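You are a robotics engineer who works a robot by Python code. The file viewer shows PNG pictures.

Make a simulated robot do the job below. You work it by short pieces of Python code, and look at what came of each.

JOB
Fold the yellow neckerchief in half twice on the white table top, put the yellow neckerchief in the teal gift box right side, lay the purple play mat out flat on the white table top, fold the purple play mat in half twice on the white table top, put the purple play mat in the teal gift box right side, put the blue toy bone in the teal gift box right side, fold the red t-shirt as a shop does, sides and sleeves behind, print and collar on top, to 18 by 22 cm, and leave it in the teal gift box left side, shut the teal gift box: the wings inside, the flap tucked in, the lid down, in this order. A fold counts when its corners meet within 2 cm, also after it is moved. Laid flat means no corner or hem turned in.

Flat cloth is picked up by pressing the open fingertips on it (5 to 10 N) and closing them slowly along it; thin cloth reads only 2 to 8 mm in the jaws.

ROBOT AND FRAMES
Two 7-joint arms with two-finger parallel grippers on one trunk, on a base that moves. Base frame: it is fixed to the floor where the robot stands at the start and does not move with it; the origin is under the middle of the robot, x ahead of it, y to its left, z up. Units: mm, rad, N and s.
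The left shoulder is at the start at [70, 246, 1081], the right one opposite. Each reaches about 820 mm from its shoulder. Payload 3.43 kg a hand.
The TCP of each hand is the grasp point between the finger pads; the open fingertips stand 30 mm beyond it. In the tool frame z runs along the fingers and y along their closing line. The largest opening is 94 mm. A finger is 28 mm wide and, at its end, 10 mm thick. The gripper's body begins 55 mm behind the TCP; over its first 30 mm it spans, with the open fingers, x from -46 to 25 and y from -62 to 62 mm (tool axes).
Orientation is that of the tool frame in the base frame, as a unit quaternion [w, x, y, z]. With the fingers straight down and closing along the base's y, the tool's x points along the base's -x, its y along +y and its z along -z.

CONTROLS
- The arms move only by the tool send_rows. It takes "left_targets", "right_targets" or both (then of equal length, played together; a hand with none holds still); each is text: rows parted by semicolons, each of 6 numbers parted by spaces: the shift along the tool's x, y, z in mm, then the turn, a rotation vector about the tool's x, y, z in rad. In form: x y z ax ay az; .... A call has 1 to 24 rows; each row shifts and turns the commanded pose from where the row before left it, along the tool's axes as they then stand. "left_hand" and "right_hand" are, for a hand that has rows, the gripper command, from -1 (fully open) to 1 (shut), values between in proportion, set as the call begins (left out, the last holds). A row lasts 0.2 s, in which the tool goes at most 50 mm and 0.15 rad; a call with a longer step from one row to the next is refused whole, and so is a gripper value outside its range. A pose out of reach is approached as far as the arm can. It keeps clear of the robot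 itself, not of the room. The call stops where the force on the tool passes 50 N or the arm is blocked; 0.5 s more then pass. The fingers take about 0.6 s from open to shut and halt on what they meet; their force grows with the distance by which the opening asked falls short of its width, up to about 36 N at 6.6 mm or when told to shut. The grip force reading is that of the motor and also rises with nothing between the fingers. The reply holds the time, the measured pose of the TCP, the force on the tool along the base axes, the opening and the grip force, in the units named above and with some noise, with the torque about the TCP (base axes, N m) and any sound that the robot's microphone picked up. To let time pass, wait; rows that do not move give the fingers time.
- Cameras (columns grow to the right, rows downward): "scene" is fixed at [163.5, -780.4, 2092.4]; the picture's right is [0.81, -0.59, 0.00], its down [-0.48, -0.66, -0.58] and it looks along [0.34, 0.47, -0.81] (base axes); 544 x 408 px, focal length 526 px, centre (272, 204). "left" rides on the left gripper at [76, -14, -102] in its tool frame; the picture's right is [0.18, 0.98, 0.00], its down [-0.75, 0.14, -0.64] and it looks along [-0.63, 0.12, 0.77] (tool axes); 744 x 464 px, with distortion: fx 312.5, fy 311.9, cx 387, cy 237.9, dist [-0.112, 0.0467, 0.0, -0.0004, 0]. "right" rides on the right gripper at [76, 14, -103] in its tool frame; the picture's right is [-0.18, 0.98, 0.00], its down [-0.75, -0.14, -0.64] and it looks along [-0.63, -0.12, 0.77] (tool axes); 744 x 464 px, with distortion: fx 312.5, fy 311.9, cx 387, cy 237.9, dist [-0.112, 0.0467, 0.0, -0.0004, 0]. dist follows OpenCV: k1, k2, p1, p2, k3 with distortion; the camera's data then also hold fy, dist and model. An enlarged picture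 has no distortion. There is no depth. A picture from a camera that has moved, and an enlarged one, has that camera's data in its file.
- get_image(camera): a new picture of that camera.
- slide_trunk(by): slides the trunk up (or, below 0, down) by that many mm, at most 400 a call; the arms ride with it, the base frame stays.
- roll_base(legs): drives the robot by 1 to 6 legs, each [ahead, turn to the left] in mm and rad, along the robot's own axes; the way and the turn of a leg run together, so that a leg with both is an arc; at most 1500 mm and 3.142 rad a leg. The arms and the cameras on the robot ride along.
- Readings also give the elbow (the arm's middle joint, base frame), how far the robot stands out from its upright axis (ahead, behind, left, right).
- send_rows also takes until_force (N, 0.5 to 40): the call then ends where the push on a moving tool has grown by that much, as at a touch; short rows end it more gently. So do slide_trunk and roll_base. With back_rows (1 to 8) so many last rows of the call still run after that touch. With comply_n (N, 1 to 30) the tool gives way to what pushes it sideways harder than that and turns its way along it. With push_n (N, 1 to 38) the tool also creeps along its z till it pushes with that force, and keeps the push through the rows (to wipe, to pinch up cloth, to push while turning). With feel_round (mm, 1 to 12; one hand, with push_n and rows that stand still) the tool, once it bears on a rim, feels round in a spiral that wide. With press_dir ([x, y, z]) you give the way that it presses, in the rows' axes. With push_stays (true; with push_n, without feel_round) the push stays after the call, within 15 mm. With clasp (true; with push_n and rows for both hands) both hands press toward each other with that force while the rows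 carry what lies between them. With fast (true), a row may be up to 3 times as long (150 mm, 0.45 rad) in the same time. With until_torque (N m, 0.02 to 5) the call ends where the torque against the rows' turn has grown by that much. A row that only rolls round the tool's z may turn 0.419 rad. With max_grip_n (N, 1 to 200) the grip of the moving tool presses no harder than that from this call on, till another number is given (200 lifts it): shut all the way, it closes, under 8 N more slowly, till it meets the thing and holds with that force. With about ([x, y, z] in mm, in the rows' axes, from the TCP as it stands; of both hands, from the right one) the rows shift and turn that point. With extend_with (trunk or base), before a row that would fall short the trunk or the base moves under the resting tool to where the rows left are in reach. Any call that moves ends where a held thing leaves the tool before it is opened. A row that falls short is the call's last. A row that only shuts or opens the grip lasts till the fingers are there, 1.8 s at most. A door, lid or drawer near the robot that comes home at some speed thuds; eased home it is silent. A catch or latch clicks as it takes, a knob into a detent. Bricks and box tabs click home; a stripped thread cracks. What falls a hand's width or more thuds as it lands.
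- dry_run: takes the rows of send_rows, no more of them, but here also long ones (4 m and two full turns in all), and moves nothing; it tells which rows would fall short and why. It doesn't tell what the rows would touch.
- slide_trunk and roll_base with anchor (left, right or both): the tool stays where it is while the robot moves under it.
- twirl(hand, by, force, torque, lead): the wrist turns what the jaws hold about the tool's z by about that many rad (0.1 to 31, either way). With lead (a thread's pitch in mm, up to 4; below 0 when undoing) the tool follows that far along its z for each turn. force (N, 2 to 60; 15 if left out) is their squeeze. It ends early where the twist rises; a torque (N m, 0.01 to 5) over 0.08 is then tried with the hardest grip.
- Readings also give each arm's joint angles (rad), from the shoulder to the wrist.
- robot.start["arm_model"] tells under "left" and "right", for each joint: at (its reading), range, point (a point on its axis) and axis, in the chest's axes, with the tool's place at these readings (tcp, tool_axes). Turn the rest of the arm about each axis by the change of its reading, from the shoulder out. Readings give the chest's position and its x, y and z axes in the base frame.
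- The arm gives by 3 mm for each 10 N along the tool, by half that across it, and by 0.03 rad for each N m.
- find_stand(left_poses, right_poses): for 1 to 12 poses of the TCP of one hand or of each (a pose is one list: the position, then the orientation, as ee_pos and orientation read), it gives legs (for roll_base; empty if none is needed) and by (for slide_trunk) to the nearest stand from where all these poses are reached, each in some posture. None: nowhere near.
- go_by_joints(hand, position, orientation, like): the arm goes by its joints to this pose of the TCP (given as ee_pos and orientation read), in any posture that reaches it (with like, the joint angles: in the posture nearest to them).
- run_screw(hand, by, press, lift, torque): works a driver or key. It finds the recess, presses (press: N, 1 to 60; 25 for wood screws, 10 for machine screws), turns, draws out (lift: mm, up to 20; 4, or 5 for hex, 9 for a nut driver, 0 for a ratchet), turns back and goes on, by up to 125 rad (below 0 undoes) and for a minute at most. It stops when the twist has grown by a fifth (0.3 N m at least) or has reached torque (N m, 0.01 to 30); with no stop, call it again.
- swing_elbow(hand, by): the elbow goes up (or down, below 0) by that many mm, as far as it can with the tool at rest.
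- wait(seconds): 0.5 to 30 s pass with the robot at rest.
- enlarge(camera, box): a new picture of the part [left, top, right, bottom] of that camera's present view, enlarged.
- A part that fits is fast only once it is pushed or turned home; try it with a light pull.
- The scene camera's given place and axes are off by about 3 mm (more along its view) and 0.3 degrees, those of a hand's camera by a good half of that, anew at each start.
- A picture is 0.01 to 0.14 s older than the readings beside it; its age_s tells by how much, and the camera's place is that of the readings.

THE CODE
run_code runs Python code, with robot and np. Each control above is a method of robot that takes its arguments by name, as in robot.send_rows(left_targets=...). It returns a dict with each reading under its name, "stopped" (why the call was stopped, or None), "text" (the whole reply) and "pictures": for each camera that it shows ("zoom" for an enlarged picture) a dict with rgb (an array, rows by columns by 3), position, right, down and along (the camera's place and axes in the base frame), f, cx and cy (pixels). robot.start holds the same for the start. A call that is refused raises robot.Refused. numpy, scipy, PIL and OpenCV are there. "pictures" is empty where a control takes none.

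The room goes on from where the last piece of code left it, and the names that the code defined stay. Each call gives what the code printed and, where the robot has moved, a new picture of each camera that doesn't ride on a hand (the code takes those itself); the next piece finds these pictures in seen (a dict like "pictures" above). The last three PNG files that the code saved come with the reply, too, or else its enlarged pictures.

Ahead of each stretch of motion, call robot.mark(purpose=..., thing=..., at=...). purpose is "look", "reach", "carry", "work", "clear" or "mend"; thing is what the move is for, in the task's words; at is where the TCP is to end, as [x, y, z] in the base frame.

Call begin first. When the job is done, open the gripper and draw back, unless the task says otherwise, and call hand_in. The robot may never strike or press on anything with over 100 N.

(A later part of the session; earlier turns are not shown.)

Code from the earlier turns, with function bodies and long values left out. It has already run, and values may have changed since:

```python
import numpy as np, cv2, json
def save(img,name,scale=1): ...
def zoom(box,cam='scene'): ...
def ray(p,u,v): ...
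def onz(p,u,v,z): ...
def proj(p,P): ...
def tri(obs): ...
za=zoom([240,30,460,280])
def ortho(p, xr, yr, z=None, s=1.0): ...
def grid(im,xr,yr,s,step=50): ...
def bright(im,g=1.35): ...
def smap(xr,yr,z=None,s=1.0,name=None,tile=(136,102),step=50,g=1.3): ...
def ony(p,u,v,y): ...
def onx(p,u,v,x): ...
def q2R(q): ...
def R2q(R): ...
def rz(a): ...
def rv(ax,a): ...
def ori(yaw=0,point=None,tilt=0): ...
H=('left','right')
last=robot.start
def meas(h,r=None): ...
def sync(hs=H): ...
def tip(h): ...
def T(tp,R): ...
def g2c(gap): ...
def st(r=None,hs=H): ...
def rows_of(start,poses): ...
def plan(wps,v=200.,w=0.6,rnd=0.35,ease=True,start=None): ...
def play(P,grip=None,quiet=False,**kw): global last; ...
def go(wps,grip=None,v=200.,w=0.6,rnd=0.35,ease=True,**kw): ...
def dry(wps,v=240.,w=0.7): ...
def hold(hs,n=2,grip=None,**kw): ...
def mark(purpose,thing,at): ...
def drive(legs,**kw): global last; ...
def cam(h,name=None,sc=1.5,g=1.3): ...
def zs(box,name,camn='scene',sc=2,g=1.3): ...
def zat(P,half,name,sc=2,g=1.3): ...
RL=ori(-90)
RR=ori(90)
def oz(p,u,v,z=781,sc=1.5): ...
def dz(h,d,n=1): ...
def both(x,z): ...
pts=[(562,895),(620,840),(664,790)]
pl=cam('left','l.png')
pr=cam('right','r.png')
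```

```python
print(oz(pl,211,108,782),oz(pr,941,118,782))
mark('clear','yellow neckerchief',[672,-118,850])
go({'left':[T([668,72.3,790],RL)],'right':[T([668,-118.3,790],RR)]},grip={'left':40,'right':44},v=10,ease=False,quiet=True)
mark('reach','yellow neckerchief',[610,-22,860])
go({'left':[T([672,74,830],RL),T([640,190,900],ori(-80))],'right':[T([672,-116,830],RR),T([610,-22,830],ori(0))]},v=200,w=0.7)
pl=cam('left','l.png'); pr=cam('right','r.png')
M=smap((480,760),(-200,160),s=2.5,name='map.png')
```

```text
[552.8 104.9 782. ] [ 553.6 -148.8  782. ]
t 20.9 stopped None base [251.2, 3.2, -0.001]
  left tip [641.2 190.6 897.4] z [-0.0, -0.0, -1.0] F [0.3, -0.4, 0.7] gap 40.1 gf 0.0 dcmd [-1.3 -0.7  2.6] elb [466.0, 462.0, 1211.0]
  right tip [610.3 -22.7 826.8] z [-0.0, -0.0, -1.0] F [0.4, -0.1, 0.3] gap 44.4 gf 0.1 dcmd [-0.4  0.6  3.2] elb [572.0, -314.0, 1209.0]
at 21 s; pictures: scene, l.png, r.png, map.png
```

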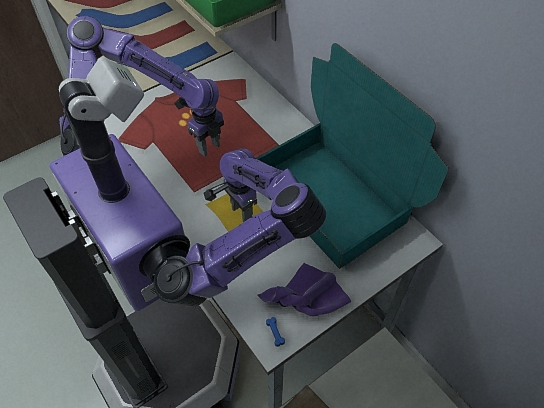

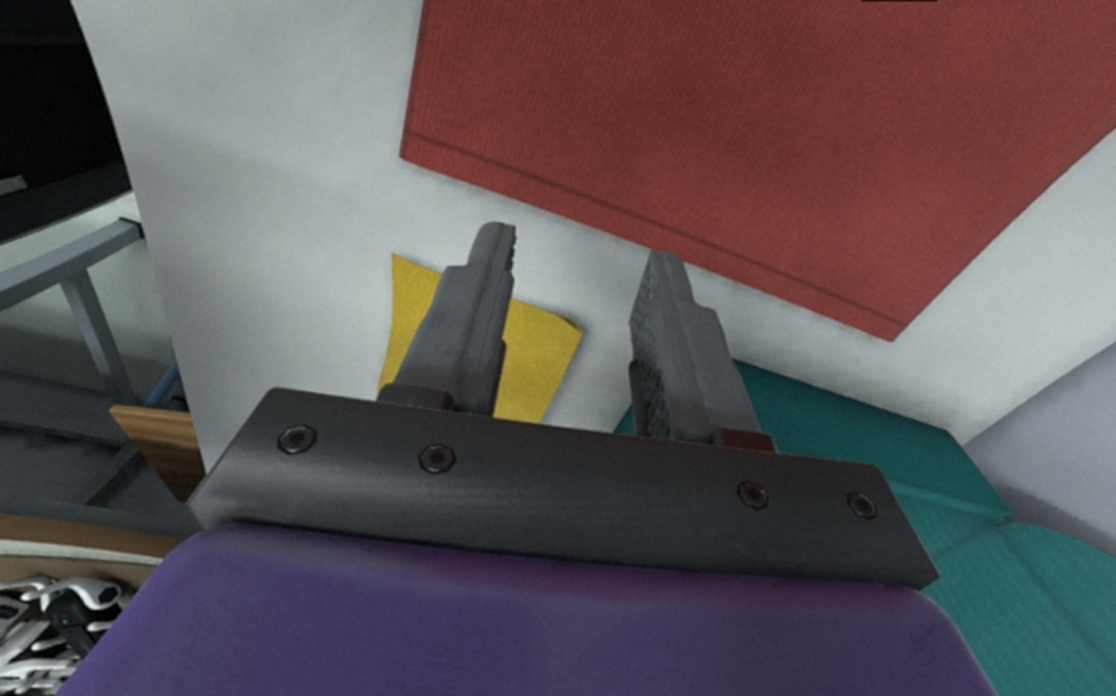

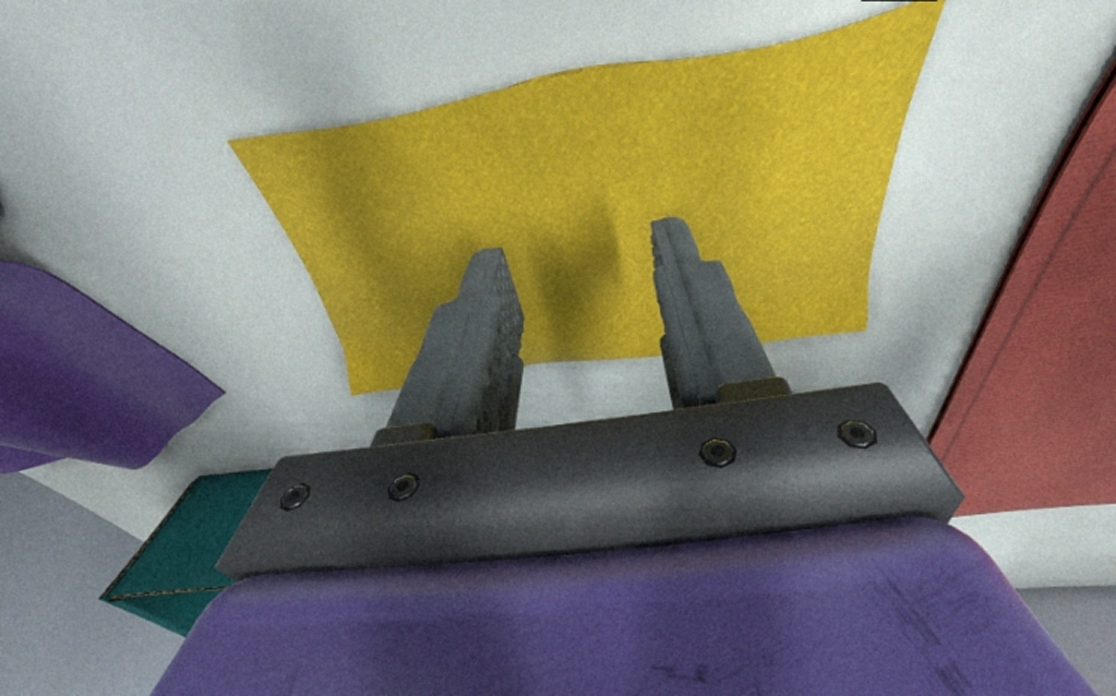

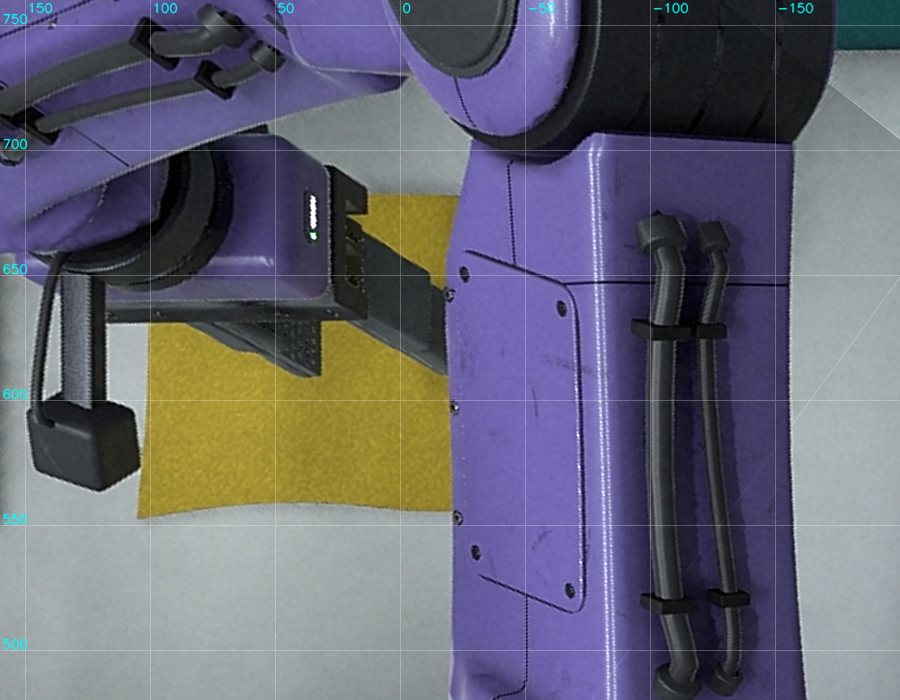

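```python
sync()
print(oz(pr,228,141,782),oz(pr,944,0,782),oz(pr,352,394,783),oz(pr,866,330,783))
def pinch(hs,n=7,force=7,drop=12):
    play({h:dz(h,[0,0,-drop],max(2,int(drop/3))) for h in hs},until_force=4,quiet=True)
    print('touch',[tip(h) for h in hs],last['stopped'] is not None)
    hold(hs,3,push_n=force,quiet=True)
    hold(hs,n,grip={h:0 for h in hs},push_n=force,max_grip_n=30)
mark('reach','yellow neckerchief',[612,-22,812])
go({'right':[T([612,-22,789],ori(0))]},v=120)
mark('work','yellow neckerchief',[612,-22,812])
pinch(['right'])
pr=cam('right','r.png'); pl=cam('left','l.png')
```

```text
[ 553.1 -146.8  782. ] [557.1 103.7 782. ] [ 683.2 -162.3  783. ] [687.9 104.  783. ]
t 22.1 stopped None base [251.2, 3.2, -0.001]
  right tip [612.  -21.4 789.5] z [0.0, 0.01, -1.0] F [0.4, 0.0, 0.0] gap 44.4 gf 0.1 dcmd [ 0.  -0.4 -0.5] elb [583.0, -305.0, 1189.0]
touch [array([612.4, -21.5, 781.9])] True
t 27.0 stopped None base [251.2, 3.2, -0.001]
  right tip [612.2 -21.4 781.7] z [0.01, 0.0, -1.0] F [1.1, 0.1, 7.5] gap 7.7 gf 27.9 dcmd [0. 0. 0.] elb [585.0, -300.0, 1188.0]
at 27 s; pictures: scene, r.png, l.png
```

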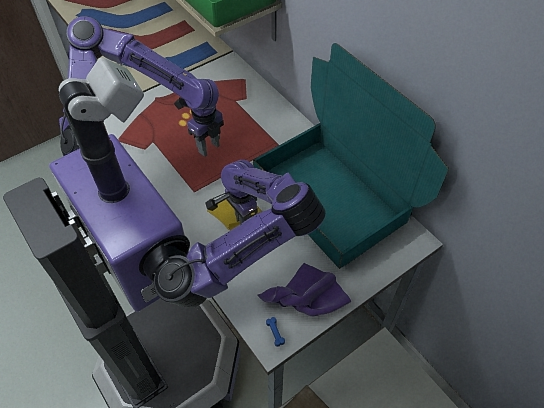

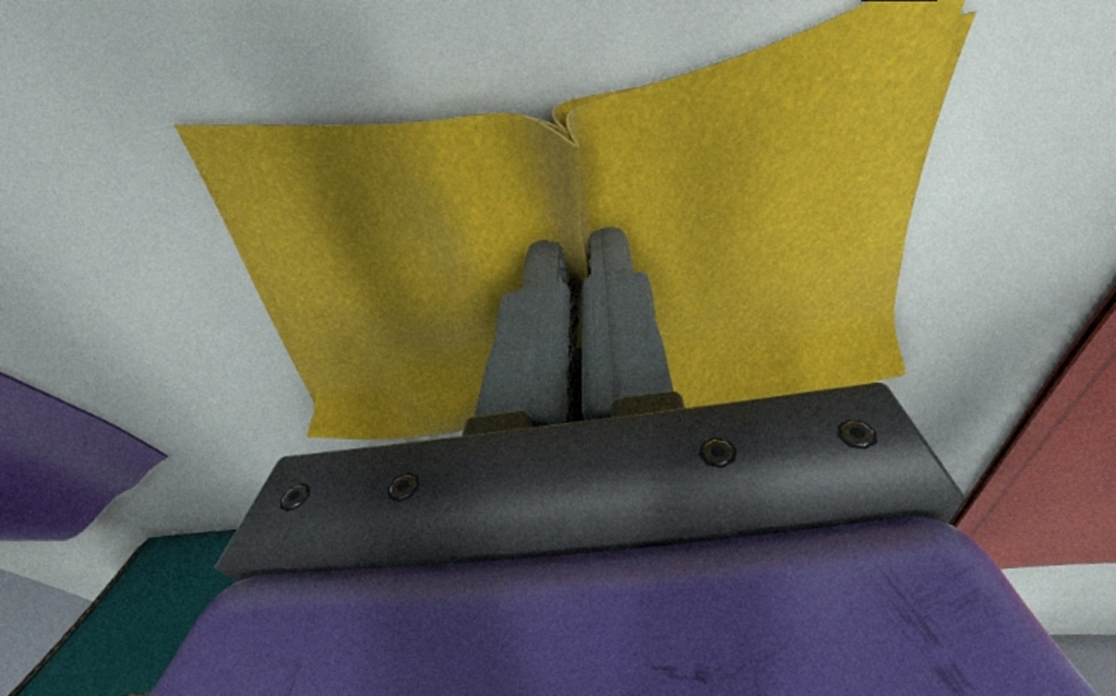

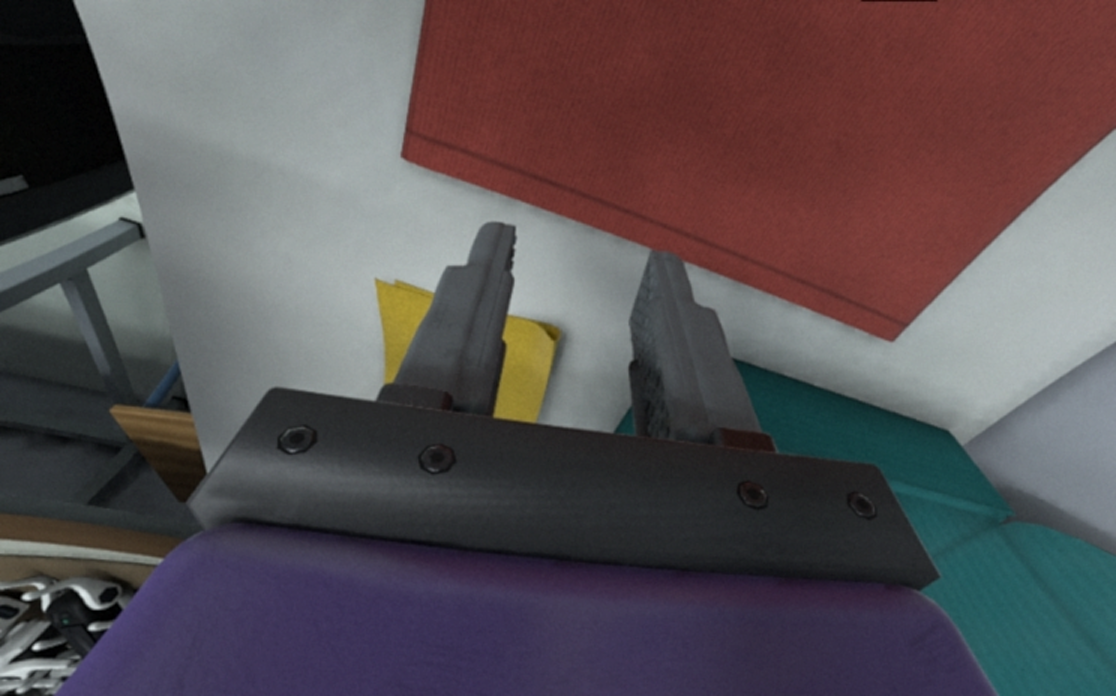

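```python
print('lid', ony(za,807/2,370/2,-300), ony(za,477/2,100/2,98), 'flap', ony(za,490/2,42/2,75))
mark('work','yellow neckerchief',[612,-80,935])
go({'right':[T([612,-24,840],ori(0)),T([612,-80,906],ori(0))]},v=120)
sync()
pr=cam('right','r.png'); pl=cam('left','l.png')
z=zat([612,-80,850],50,'a.png')
```

```text
lid [ 995.7 -300.  1130.1] [1004.6   98.  1118.2] flap [ 990.1   75.  1199.4]
t 29.0 stopped None base [251.2, 3.2, -0.001]
  right tip [612.5 -80.1 903. ] z [-0.01, 0.0, -1.0] F [0.2, 0.6, -0.5] gap 2.2 gf 36.3 dcmd [-0.7  0.2  3. ] elb [523.0, -383.0, 1238.0]
at 30 s; pictures: scene, r.png, l.png, a.png
```

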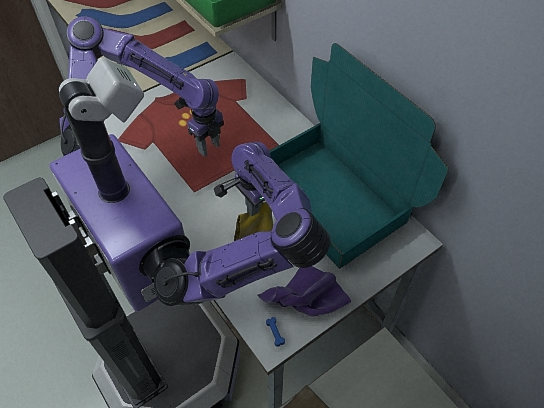

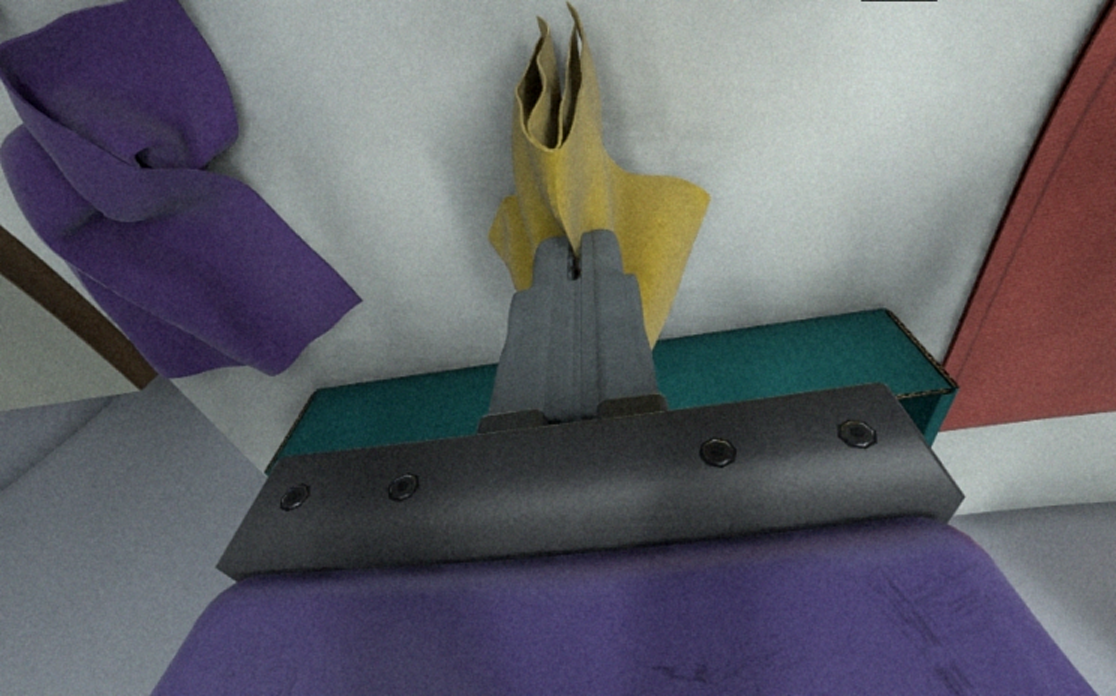

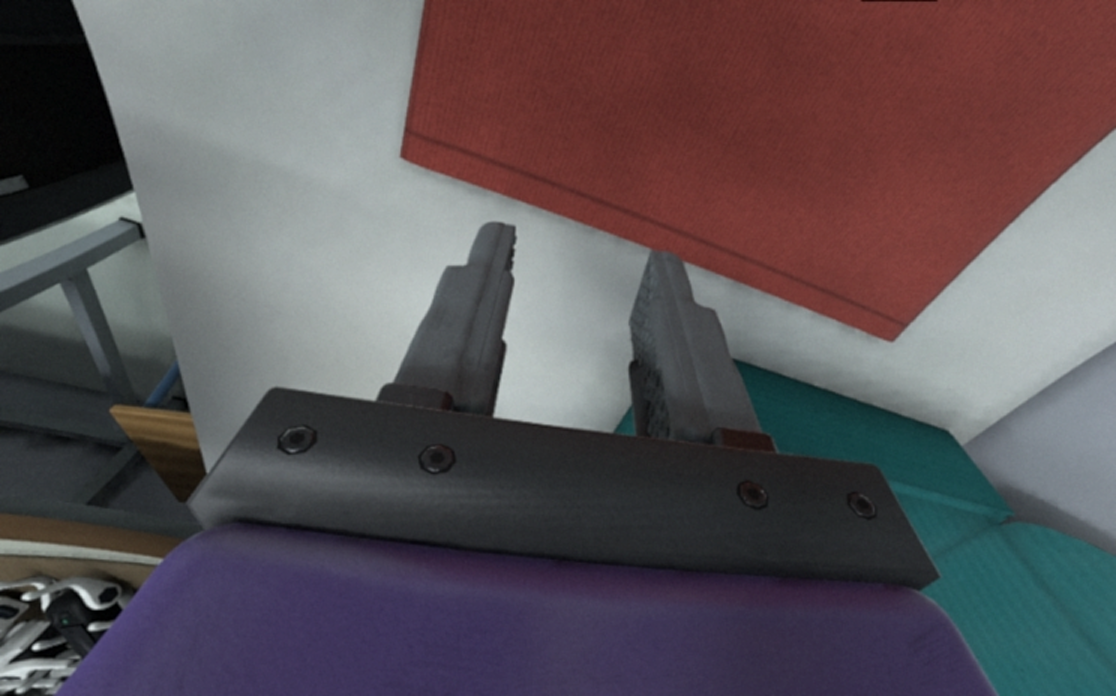

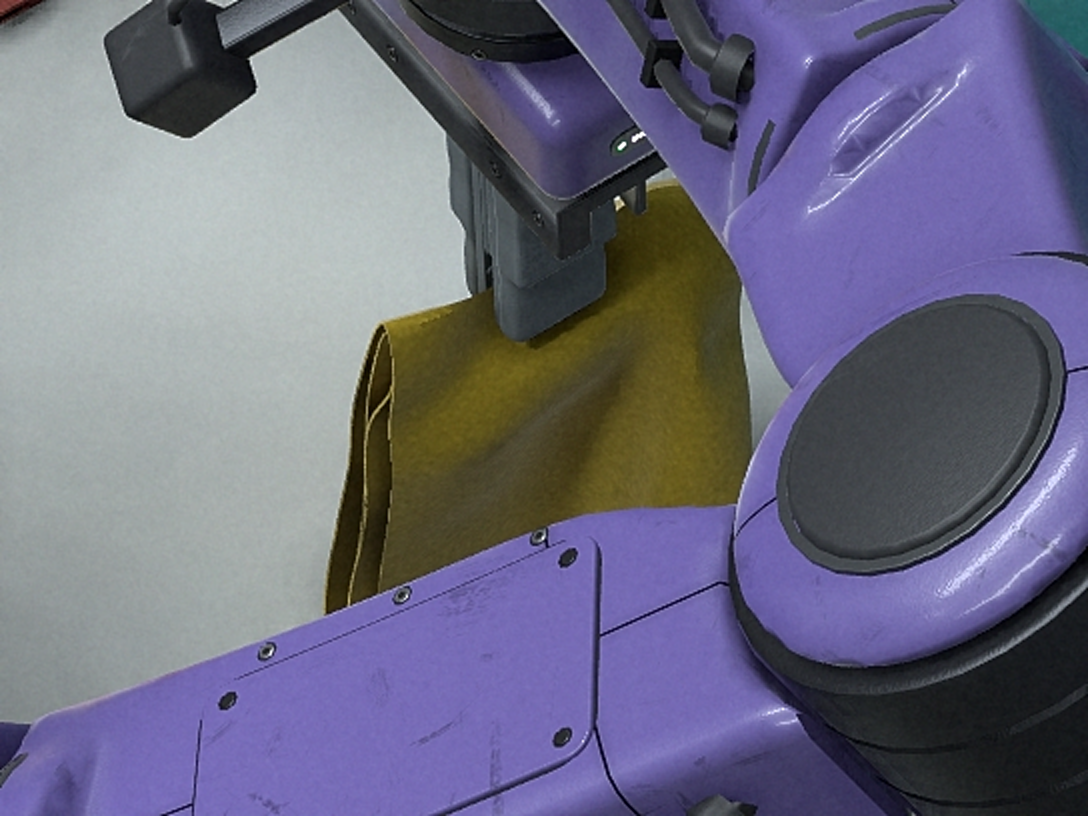

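```python
z=zs([280,0,520,260],'a.png','right',sc=1.6,g=1.5)
z=zat([612,-80,830],45,'b.png')
for z_ in (781,790,800,810): print(z_,oz(pr,709,195,z_),oz(pr,490,235,z_),oz(pr,570,3,z_),oz(pr,540,17,z_))
```

```text
781 [642.6 -12.6 781. ] [ 643.5 -140.3  781. ] [540.5 -71.4 781. ] [543.2 -85.9 781. ]
790 [638.9 -14.5 790. ] [ 639.8 -137.7  790. ] [540.4 -71.2 790. ] [543.  -85.2 790. ]
800 [634.9 -16.6 800. ] [ 635.7 -134.8  800. ] [540.3 -71.  800. ] [542.8 -84.5 800. ]
810 [630.8 -18.7 810. ] [ 631.5 -131.9  810. ] [540.2 -70.8 810. ] [542.6 -83.7 810. ]
at 30 s; pictures: a.png, b.png
```

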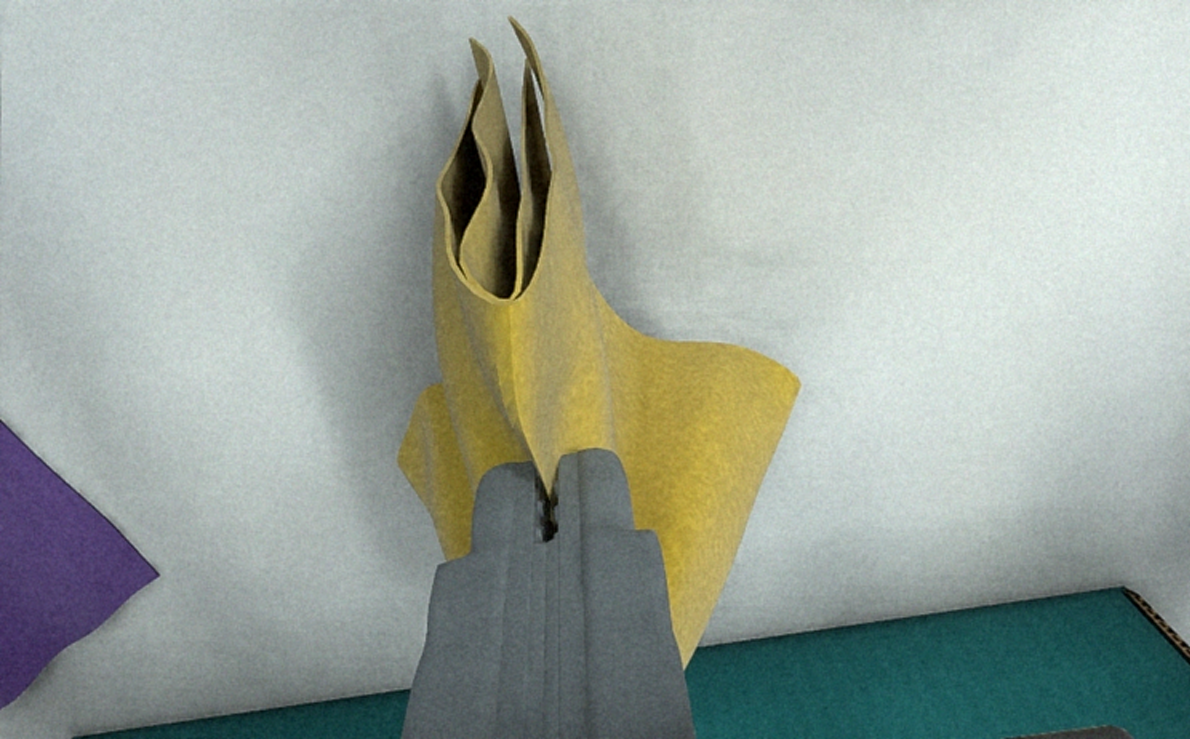

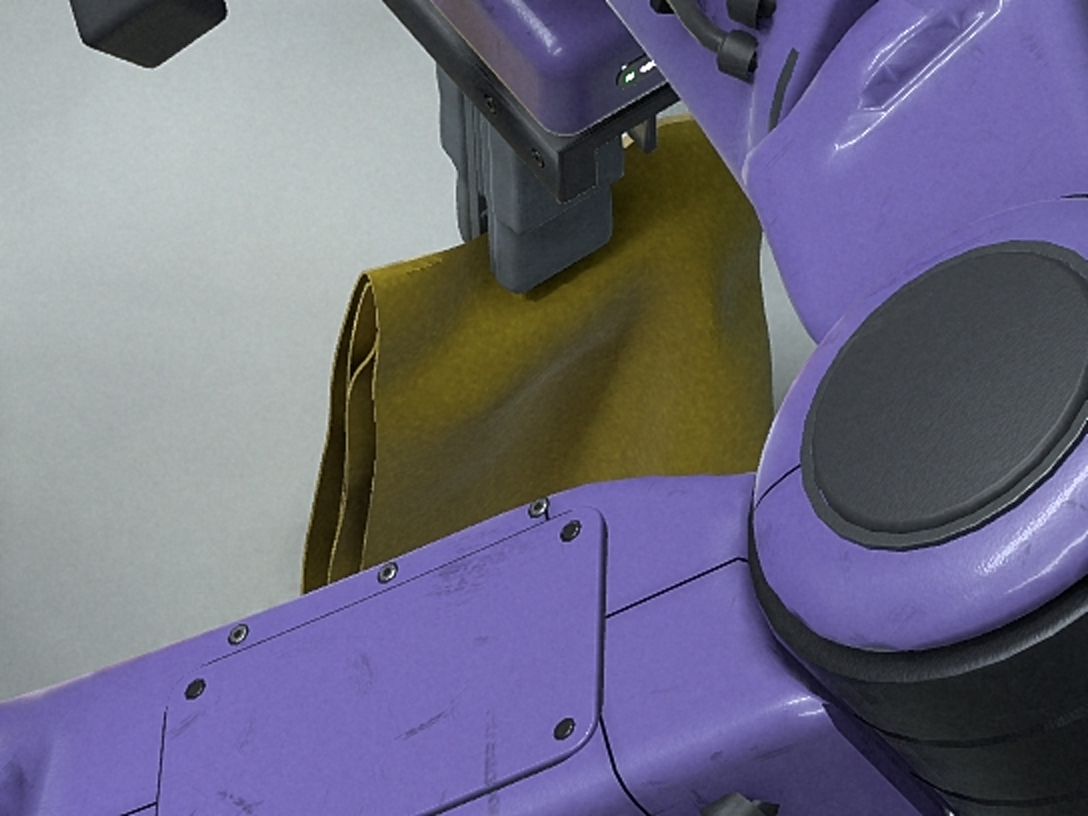

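```python
mark('work','yellow neckerchief',[612,10,910])
go({'right':[T([612,10,880],ori(0))],'left':[T([620,310,930],ori(-70))]},v=110)
pr=cam('right','r.png')
z=zat([612,0,830],50,'a.png')
```

```text
t 32.3 stopped None base [251.2, 3.2, -0.001]
  right tip [611.9   9.3 880.1] z [-0.0, -0.01, -1.0] F [0.1, -0.4, 0.2] gap 2.2 gf 35.9 dcmd [ 0.   0.5 -0.1] elb [561.0, -292.0, 1237.0]
  left tip [620.1 309.2 930.2] z [0.0, 0.0, -1.0] F [-0.1, 0.3, 0.5] gap 40.1 gf 0.0 dcmd [-0.1  0.8 -0.2] elb [369.0, 530.0, 1123.0]
at 32 s; pictures: scene, r.png, a.png
```

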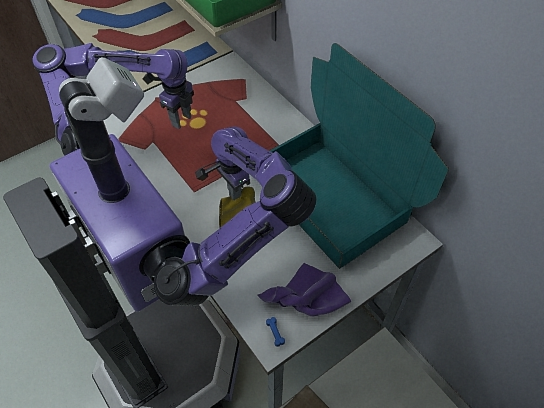

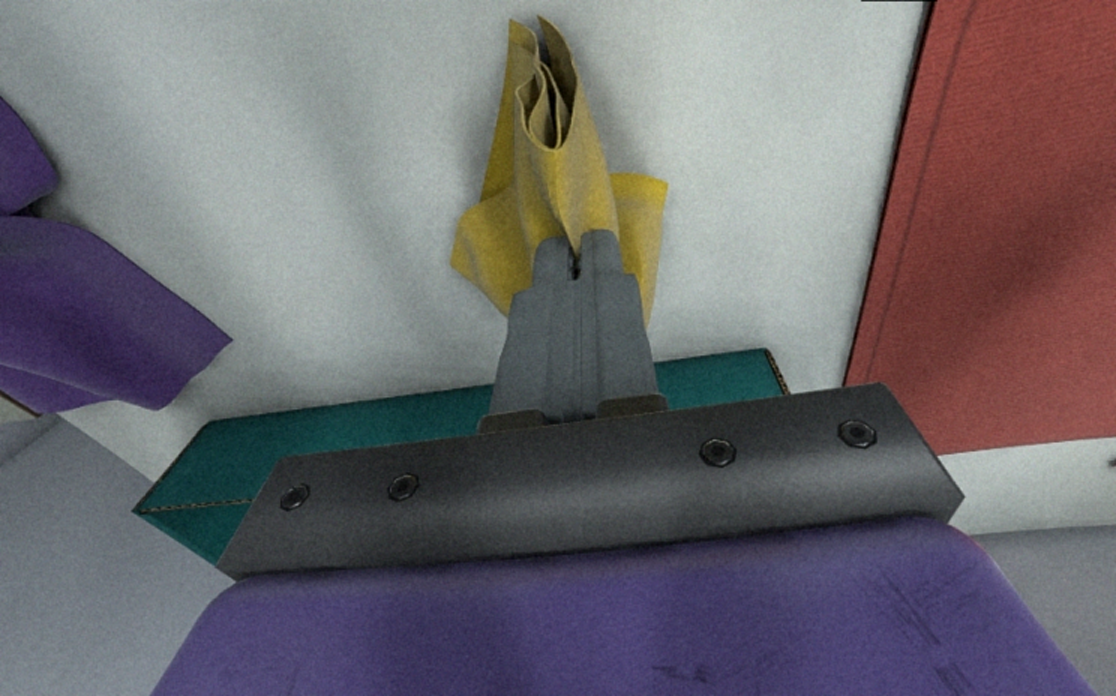

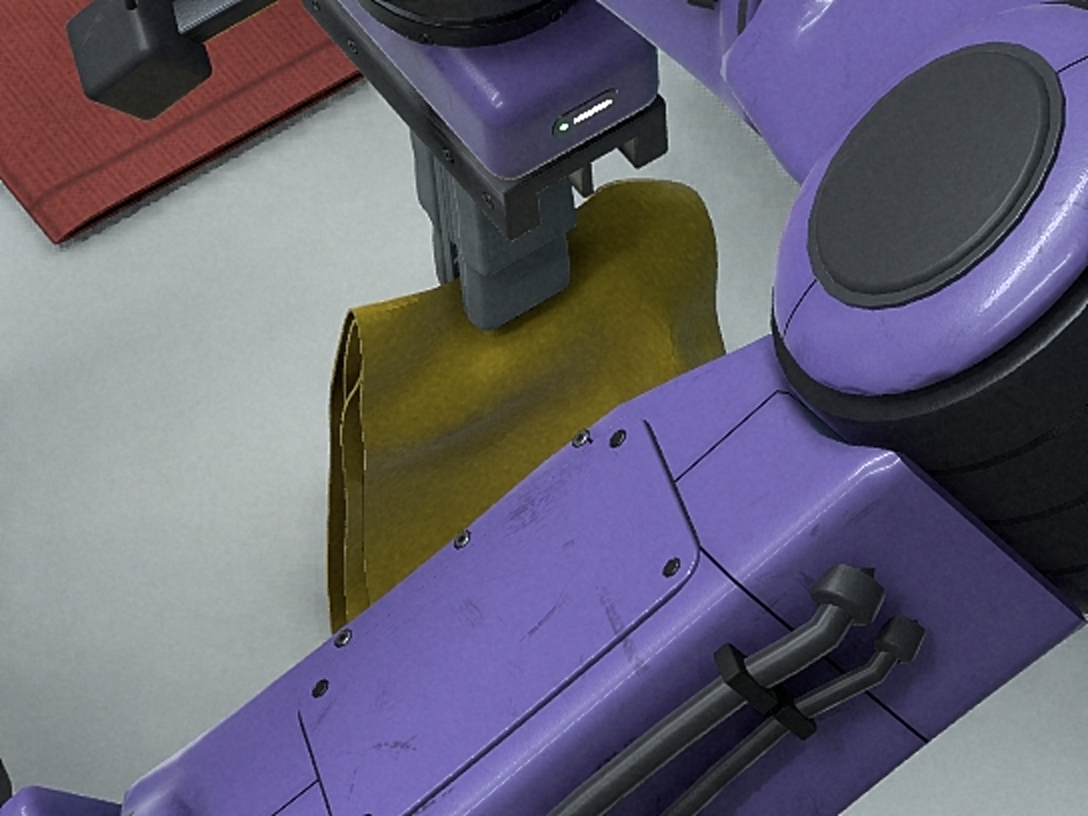

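```python
print(oz(pr,667,181),oz(pr,452,265),oz(pr,512,18),oz(pr,540,15))
go({'right':[T([612,55,880],ori(0))]},v=80)
pr=cam('right','r.png'); pl=cam('left','l.png')
z=zat([612,40,830],50,'a.png')
```

```text
[622.1  50.5 781. ] [647.4 -71.8 781. ] [540.7  -7.  781. ] [541.9   4.7 781. ]
t 33.6 stopped None base [251.2, 3.2, -0.001]
  right tip [612.2  55.1 879.8] z [-0.0, -0.01, -1.0] F [0.9, 0.1, 0.2] gap 2.2 gf 36.2 dcmd [-0.3 -0.3  0.2] elb [568.0, -249.0, 1232.0]
at 34 s; pictures: scene, r.png, l.png, a.png
```

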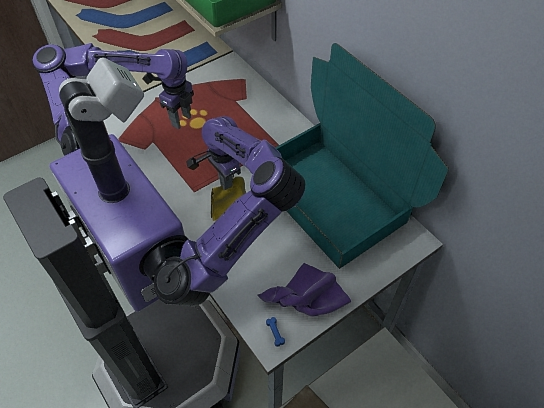

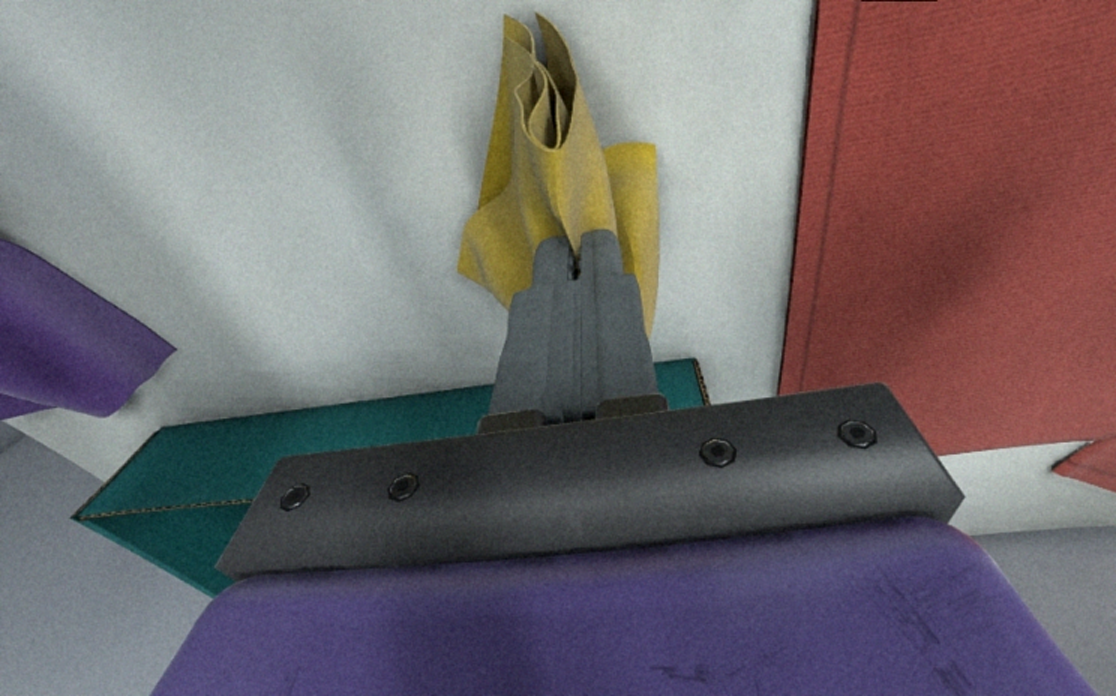

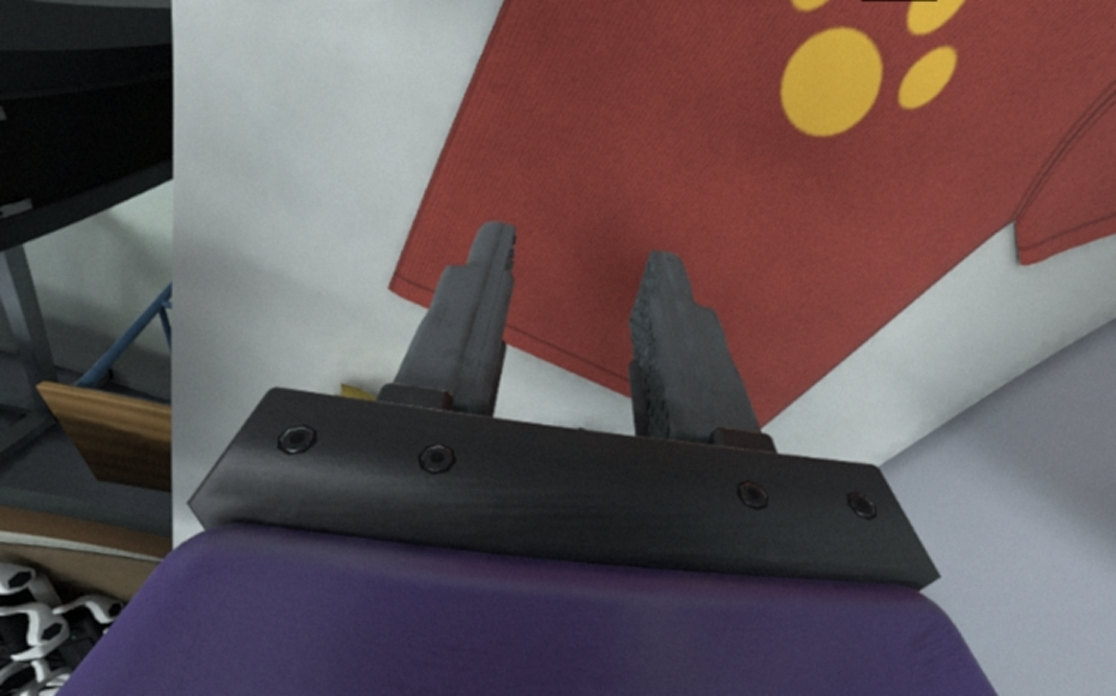

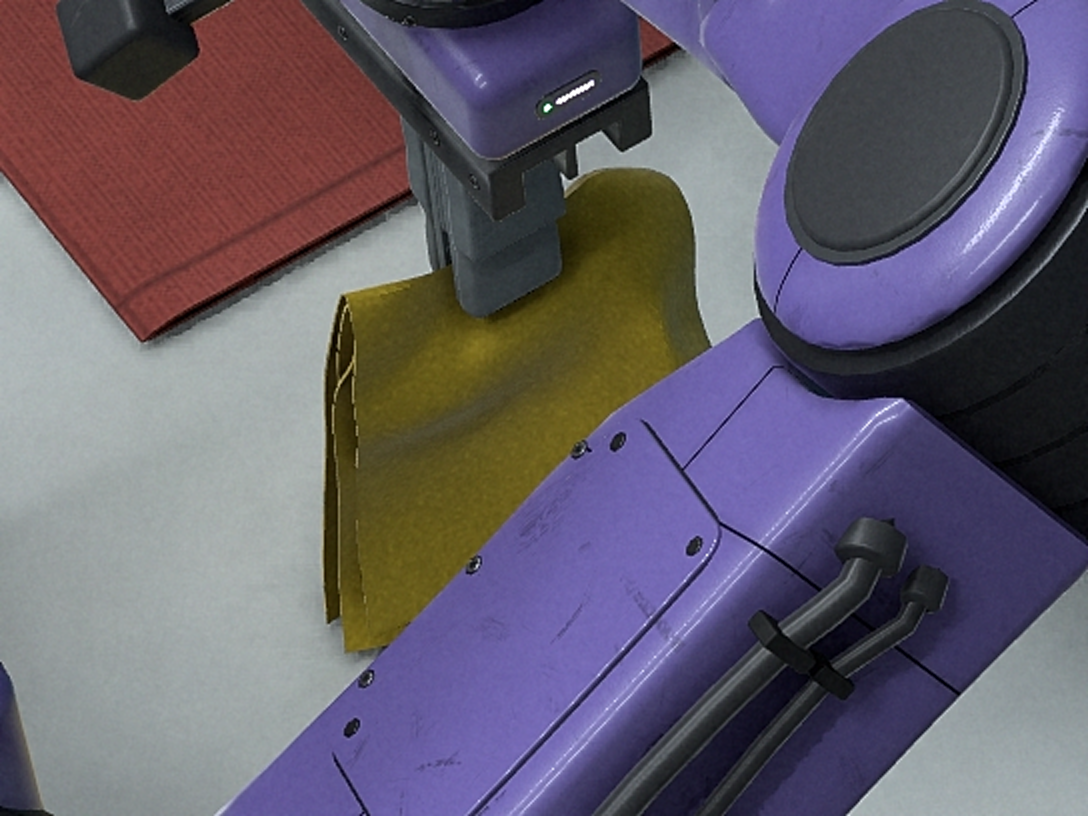

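```python
mark('mend','yellow neckerchief',[560,-70,955])
RLt=ori(-90,(0,-1),38)
wp={'right':[T([600,30,915],ori(15)),T([560,-70,925],ori(90))],'left':[T([600,240,940],ori(-80,(0,-1),15)),T([560,50,955],RLt)]}
dry(wp)
```

```text
every row is in reach
at 34 s; pictures: scene
```

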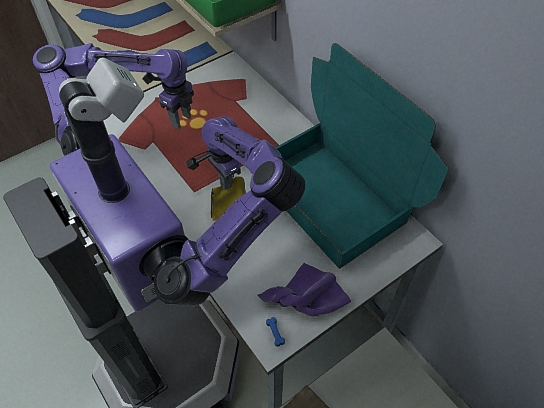

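```python
go(wp,grip={'left':60},v=150,w=0.6)
pr=cam('right','r.png'); pl=cam('left','l.png')
z=zat([560,-40,880],50,'a.png')
```

```text
t 37.2 stopped None base [251.2, 3.2, -0.001]
  right tip [560.  -69.6 925.3] z [-0.0, -0.01, -1.0] F [0.3, -0.1, -0.1] gap 2.2 gf 36.0 dcmd [ 0.  -0.6 -0.3] elb [546.0, -402.0, 1177.0]
  left tip [561.3  49.9 954.8] z [-0.0, -0.61, -0.79] F [-0.9, -0.2, -0.1] gap 60.0 gf 0.1 dcmd [-1.3  0.2  0.1] elb [437.0, 492.0, 1184.0]
at 37 s; pictures: scene, r.png, l.png, a.png
```

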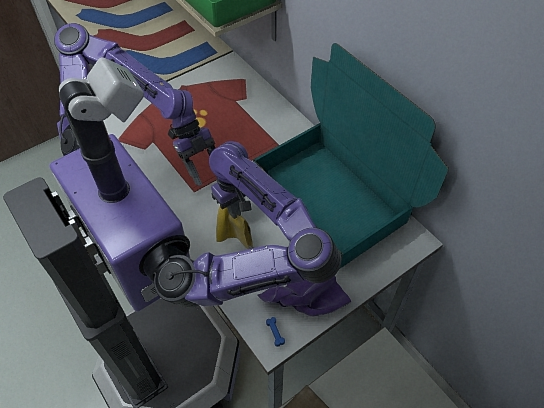

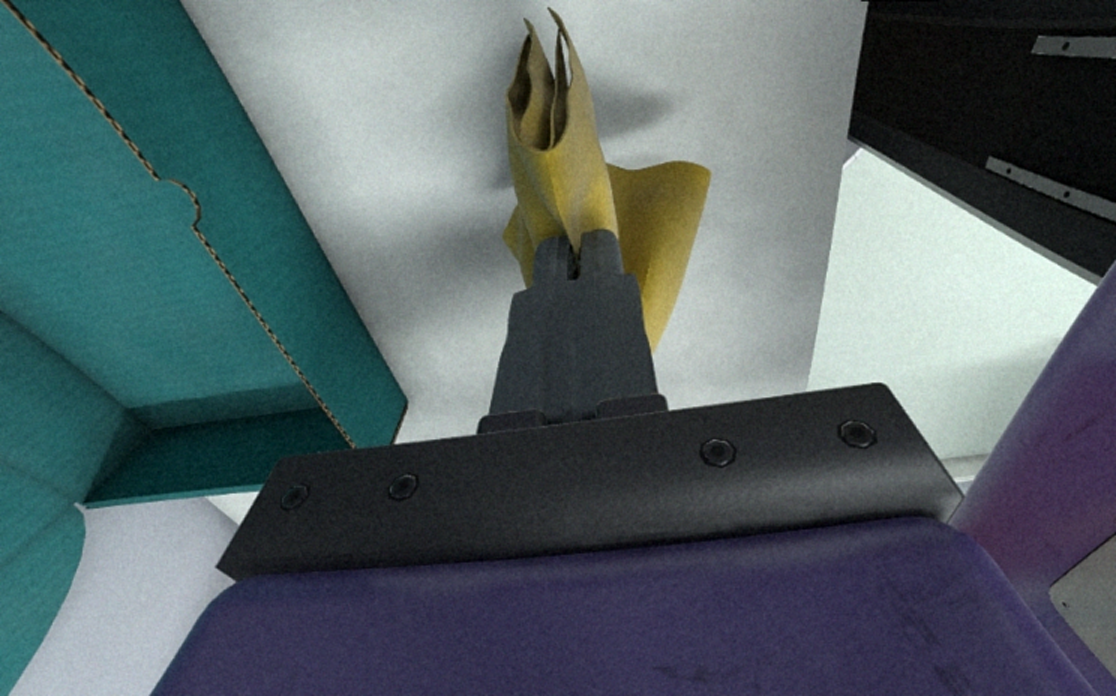

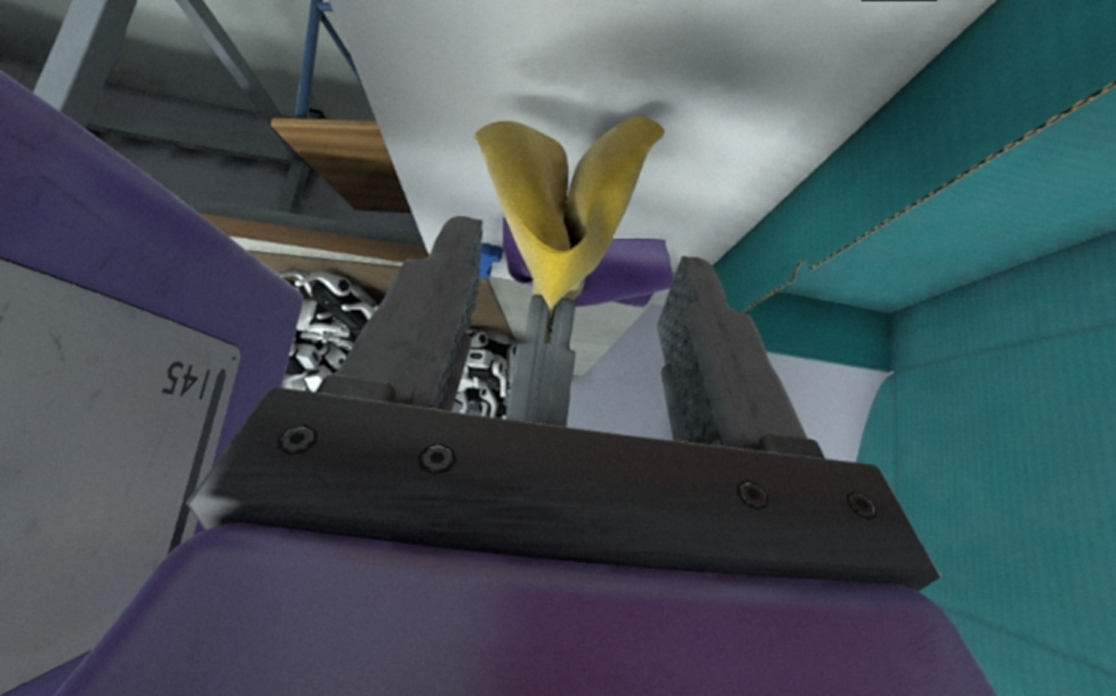

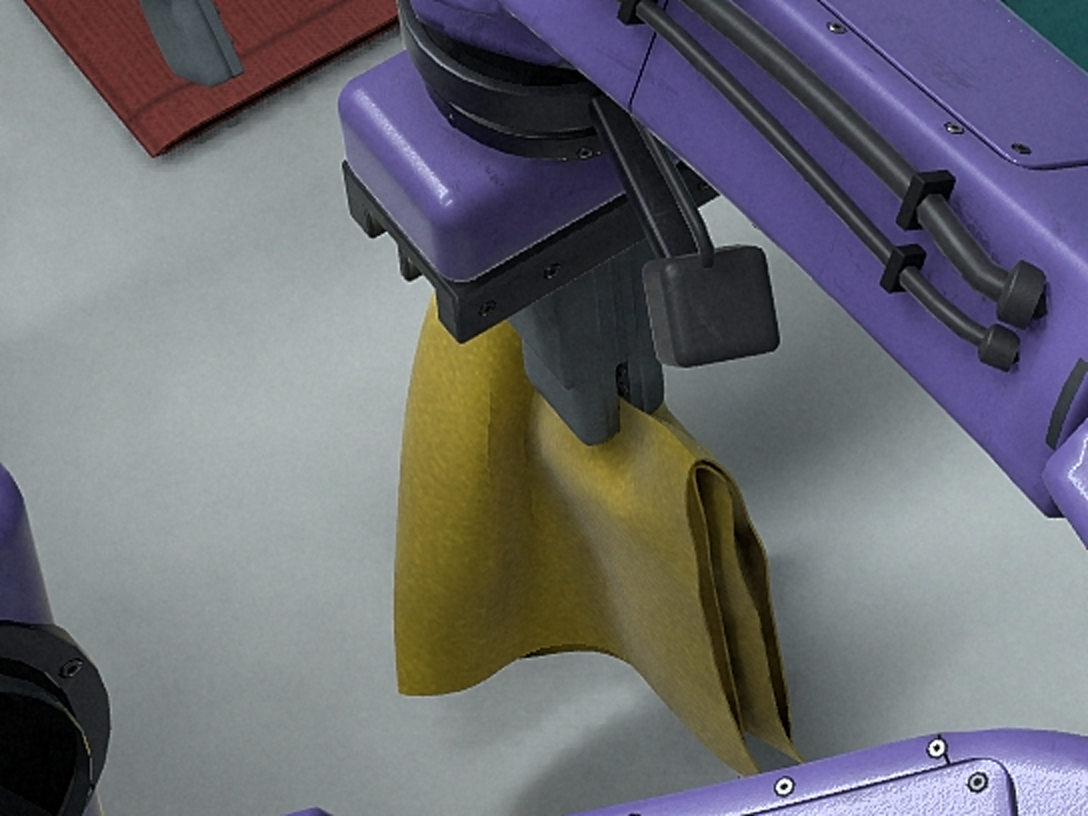

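```python
for y in (-20,-10,-5,0,5):
    P=ony(pl,555/1.5,250/1.5,y); print(P,np.linalg.norm(P-[560,-70,931]),proj(z,P)*2)
print(tri([(pl,476/1.5,132/1.5),(z,399/2,693/2),(pr,711/1.5,170/1.5)]))
print(ony(pl,552/1.5,308/1.5,-56))
```

```text
[554.1 -20.  913.8] 53.212720550577465 [481.9 299.5]
[553.8 -10.  918.4] 61.62047791232393 [458.  263.6]
[553.6  -5.  920.7] 66.11414107202276 [446.  245.6]
[553.4   0.  923.1] 70.75245823071046 [434.1 227.6]
[553.3   5.  925.4] 75.50877688146258 [422.2 209.7]
(array([496.7, -59.5, 826.9]), [0.9, 2.5, 2.6])
[558.1 -56.  931.7]
at 37 s; pictures: none, as the robot has not moved
```

```python
mark('mend','yellow neckerchief',[555,0,930])
wp={'left':[T([555,5,936],RLt),T([555,-17,906],RLt)]}
dry(wp)
go(wp,v=100)
hold(['left'],6,grip={'left':0},max_grip_n=30)
pl=cam('left','l.png'); pr=cam('right','r.png')
z=zat([560,-40,880],50,'a.png')
```

```text
every row is in reach
t 39.0 stopped None base [251.2, 3.2, -0.001]
  left tip [554.5 -16.4 905.7] z [-0.0, -0.62, -0.79] F [-1.3, -0.2, -0.1] gap 60.0 gf 0.0 dcmd [ 0.4 -0.6  0.3] elb [506.0, 417.0, 1226.0]
t 41.7 stopped None base [251.2, 3.2, -0.001]
  left tip [555.  -16.6 906.3] z [-0.0, -0.62, -0.79] F [-1.3, -0.2, -0.3] gap 2.2 gf 36.4 dcmd [-0.1 -0.4 -0.3] elb [506.0, 417.0, 1226.0]
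at 42 s; pictures: scene, l.png, r.png, a.png
```

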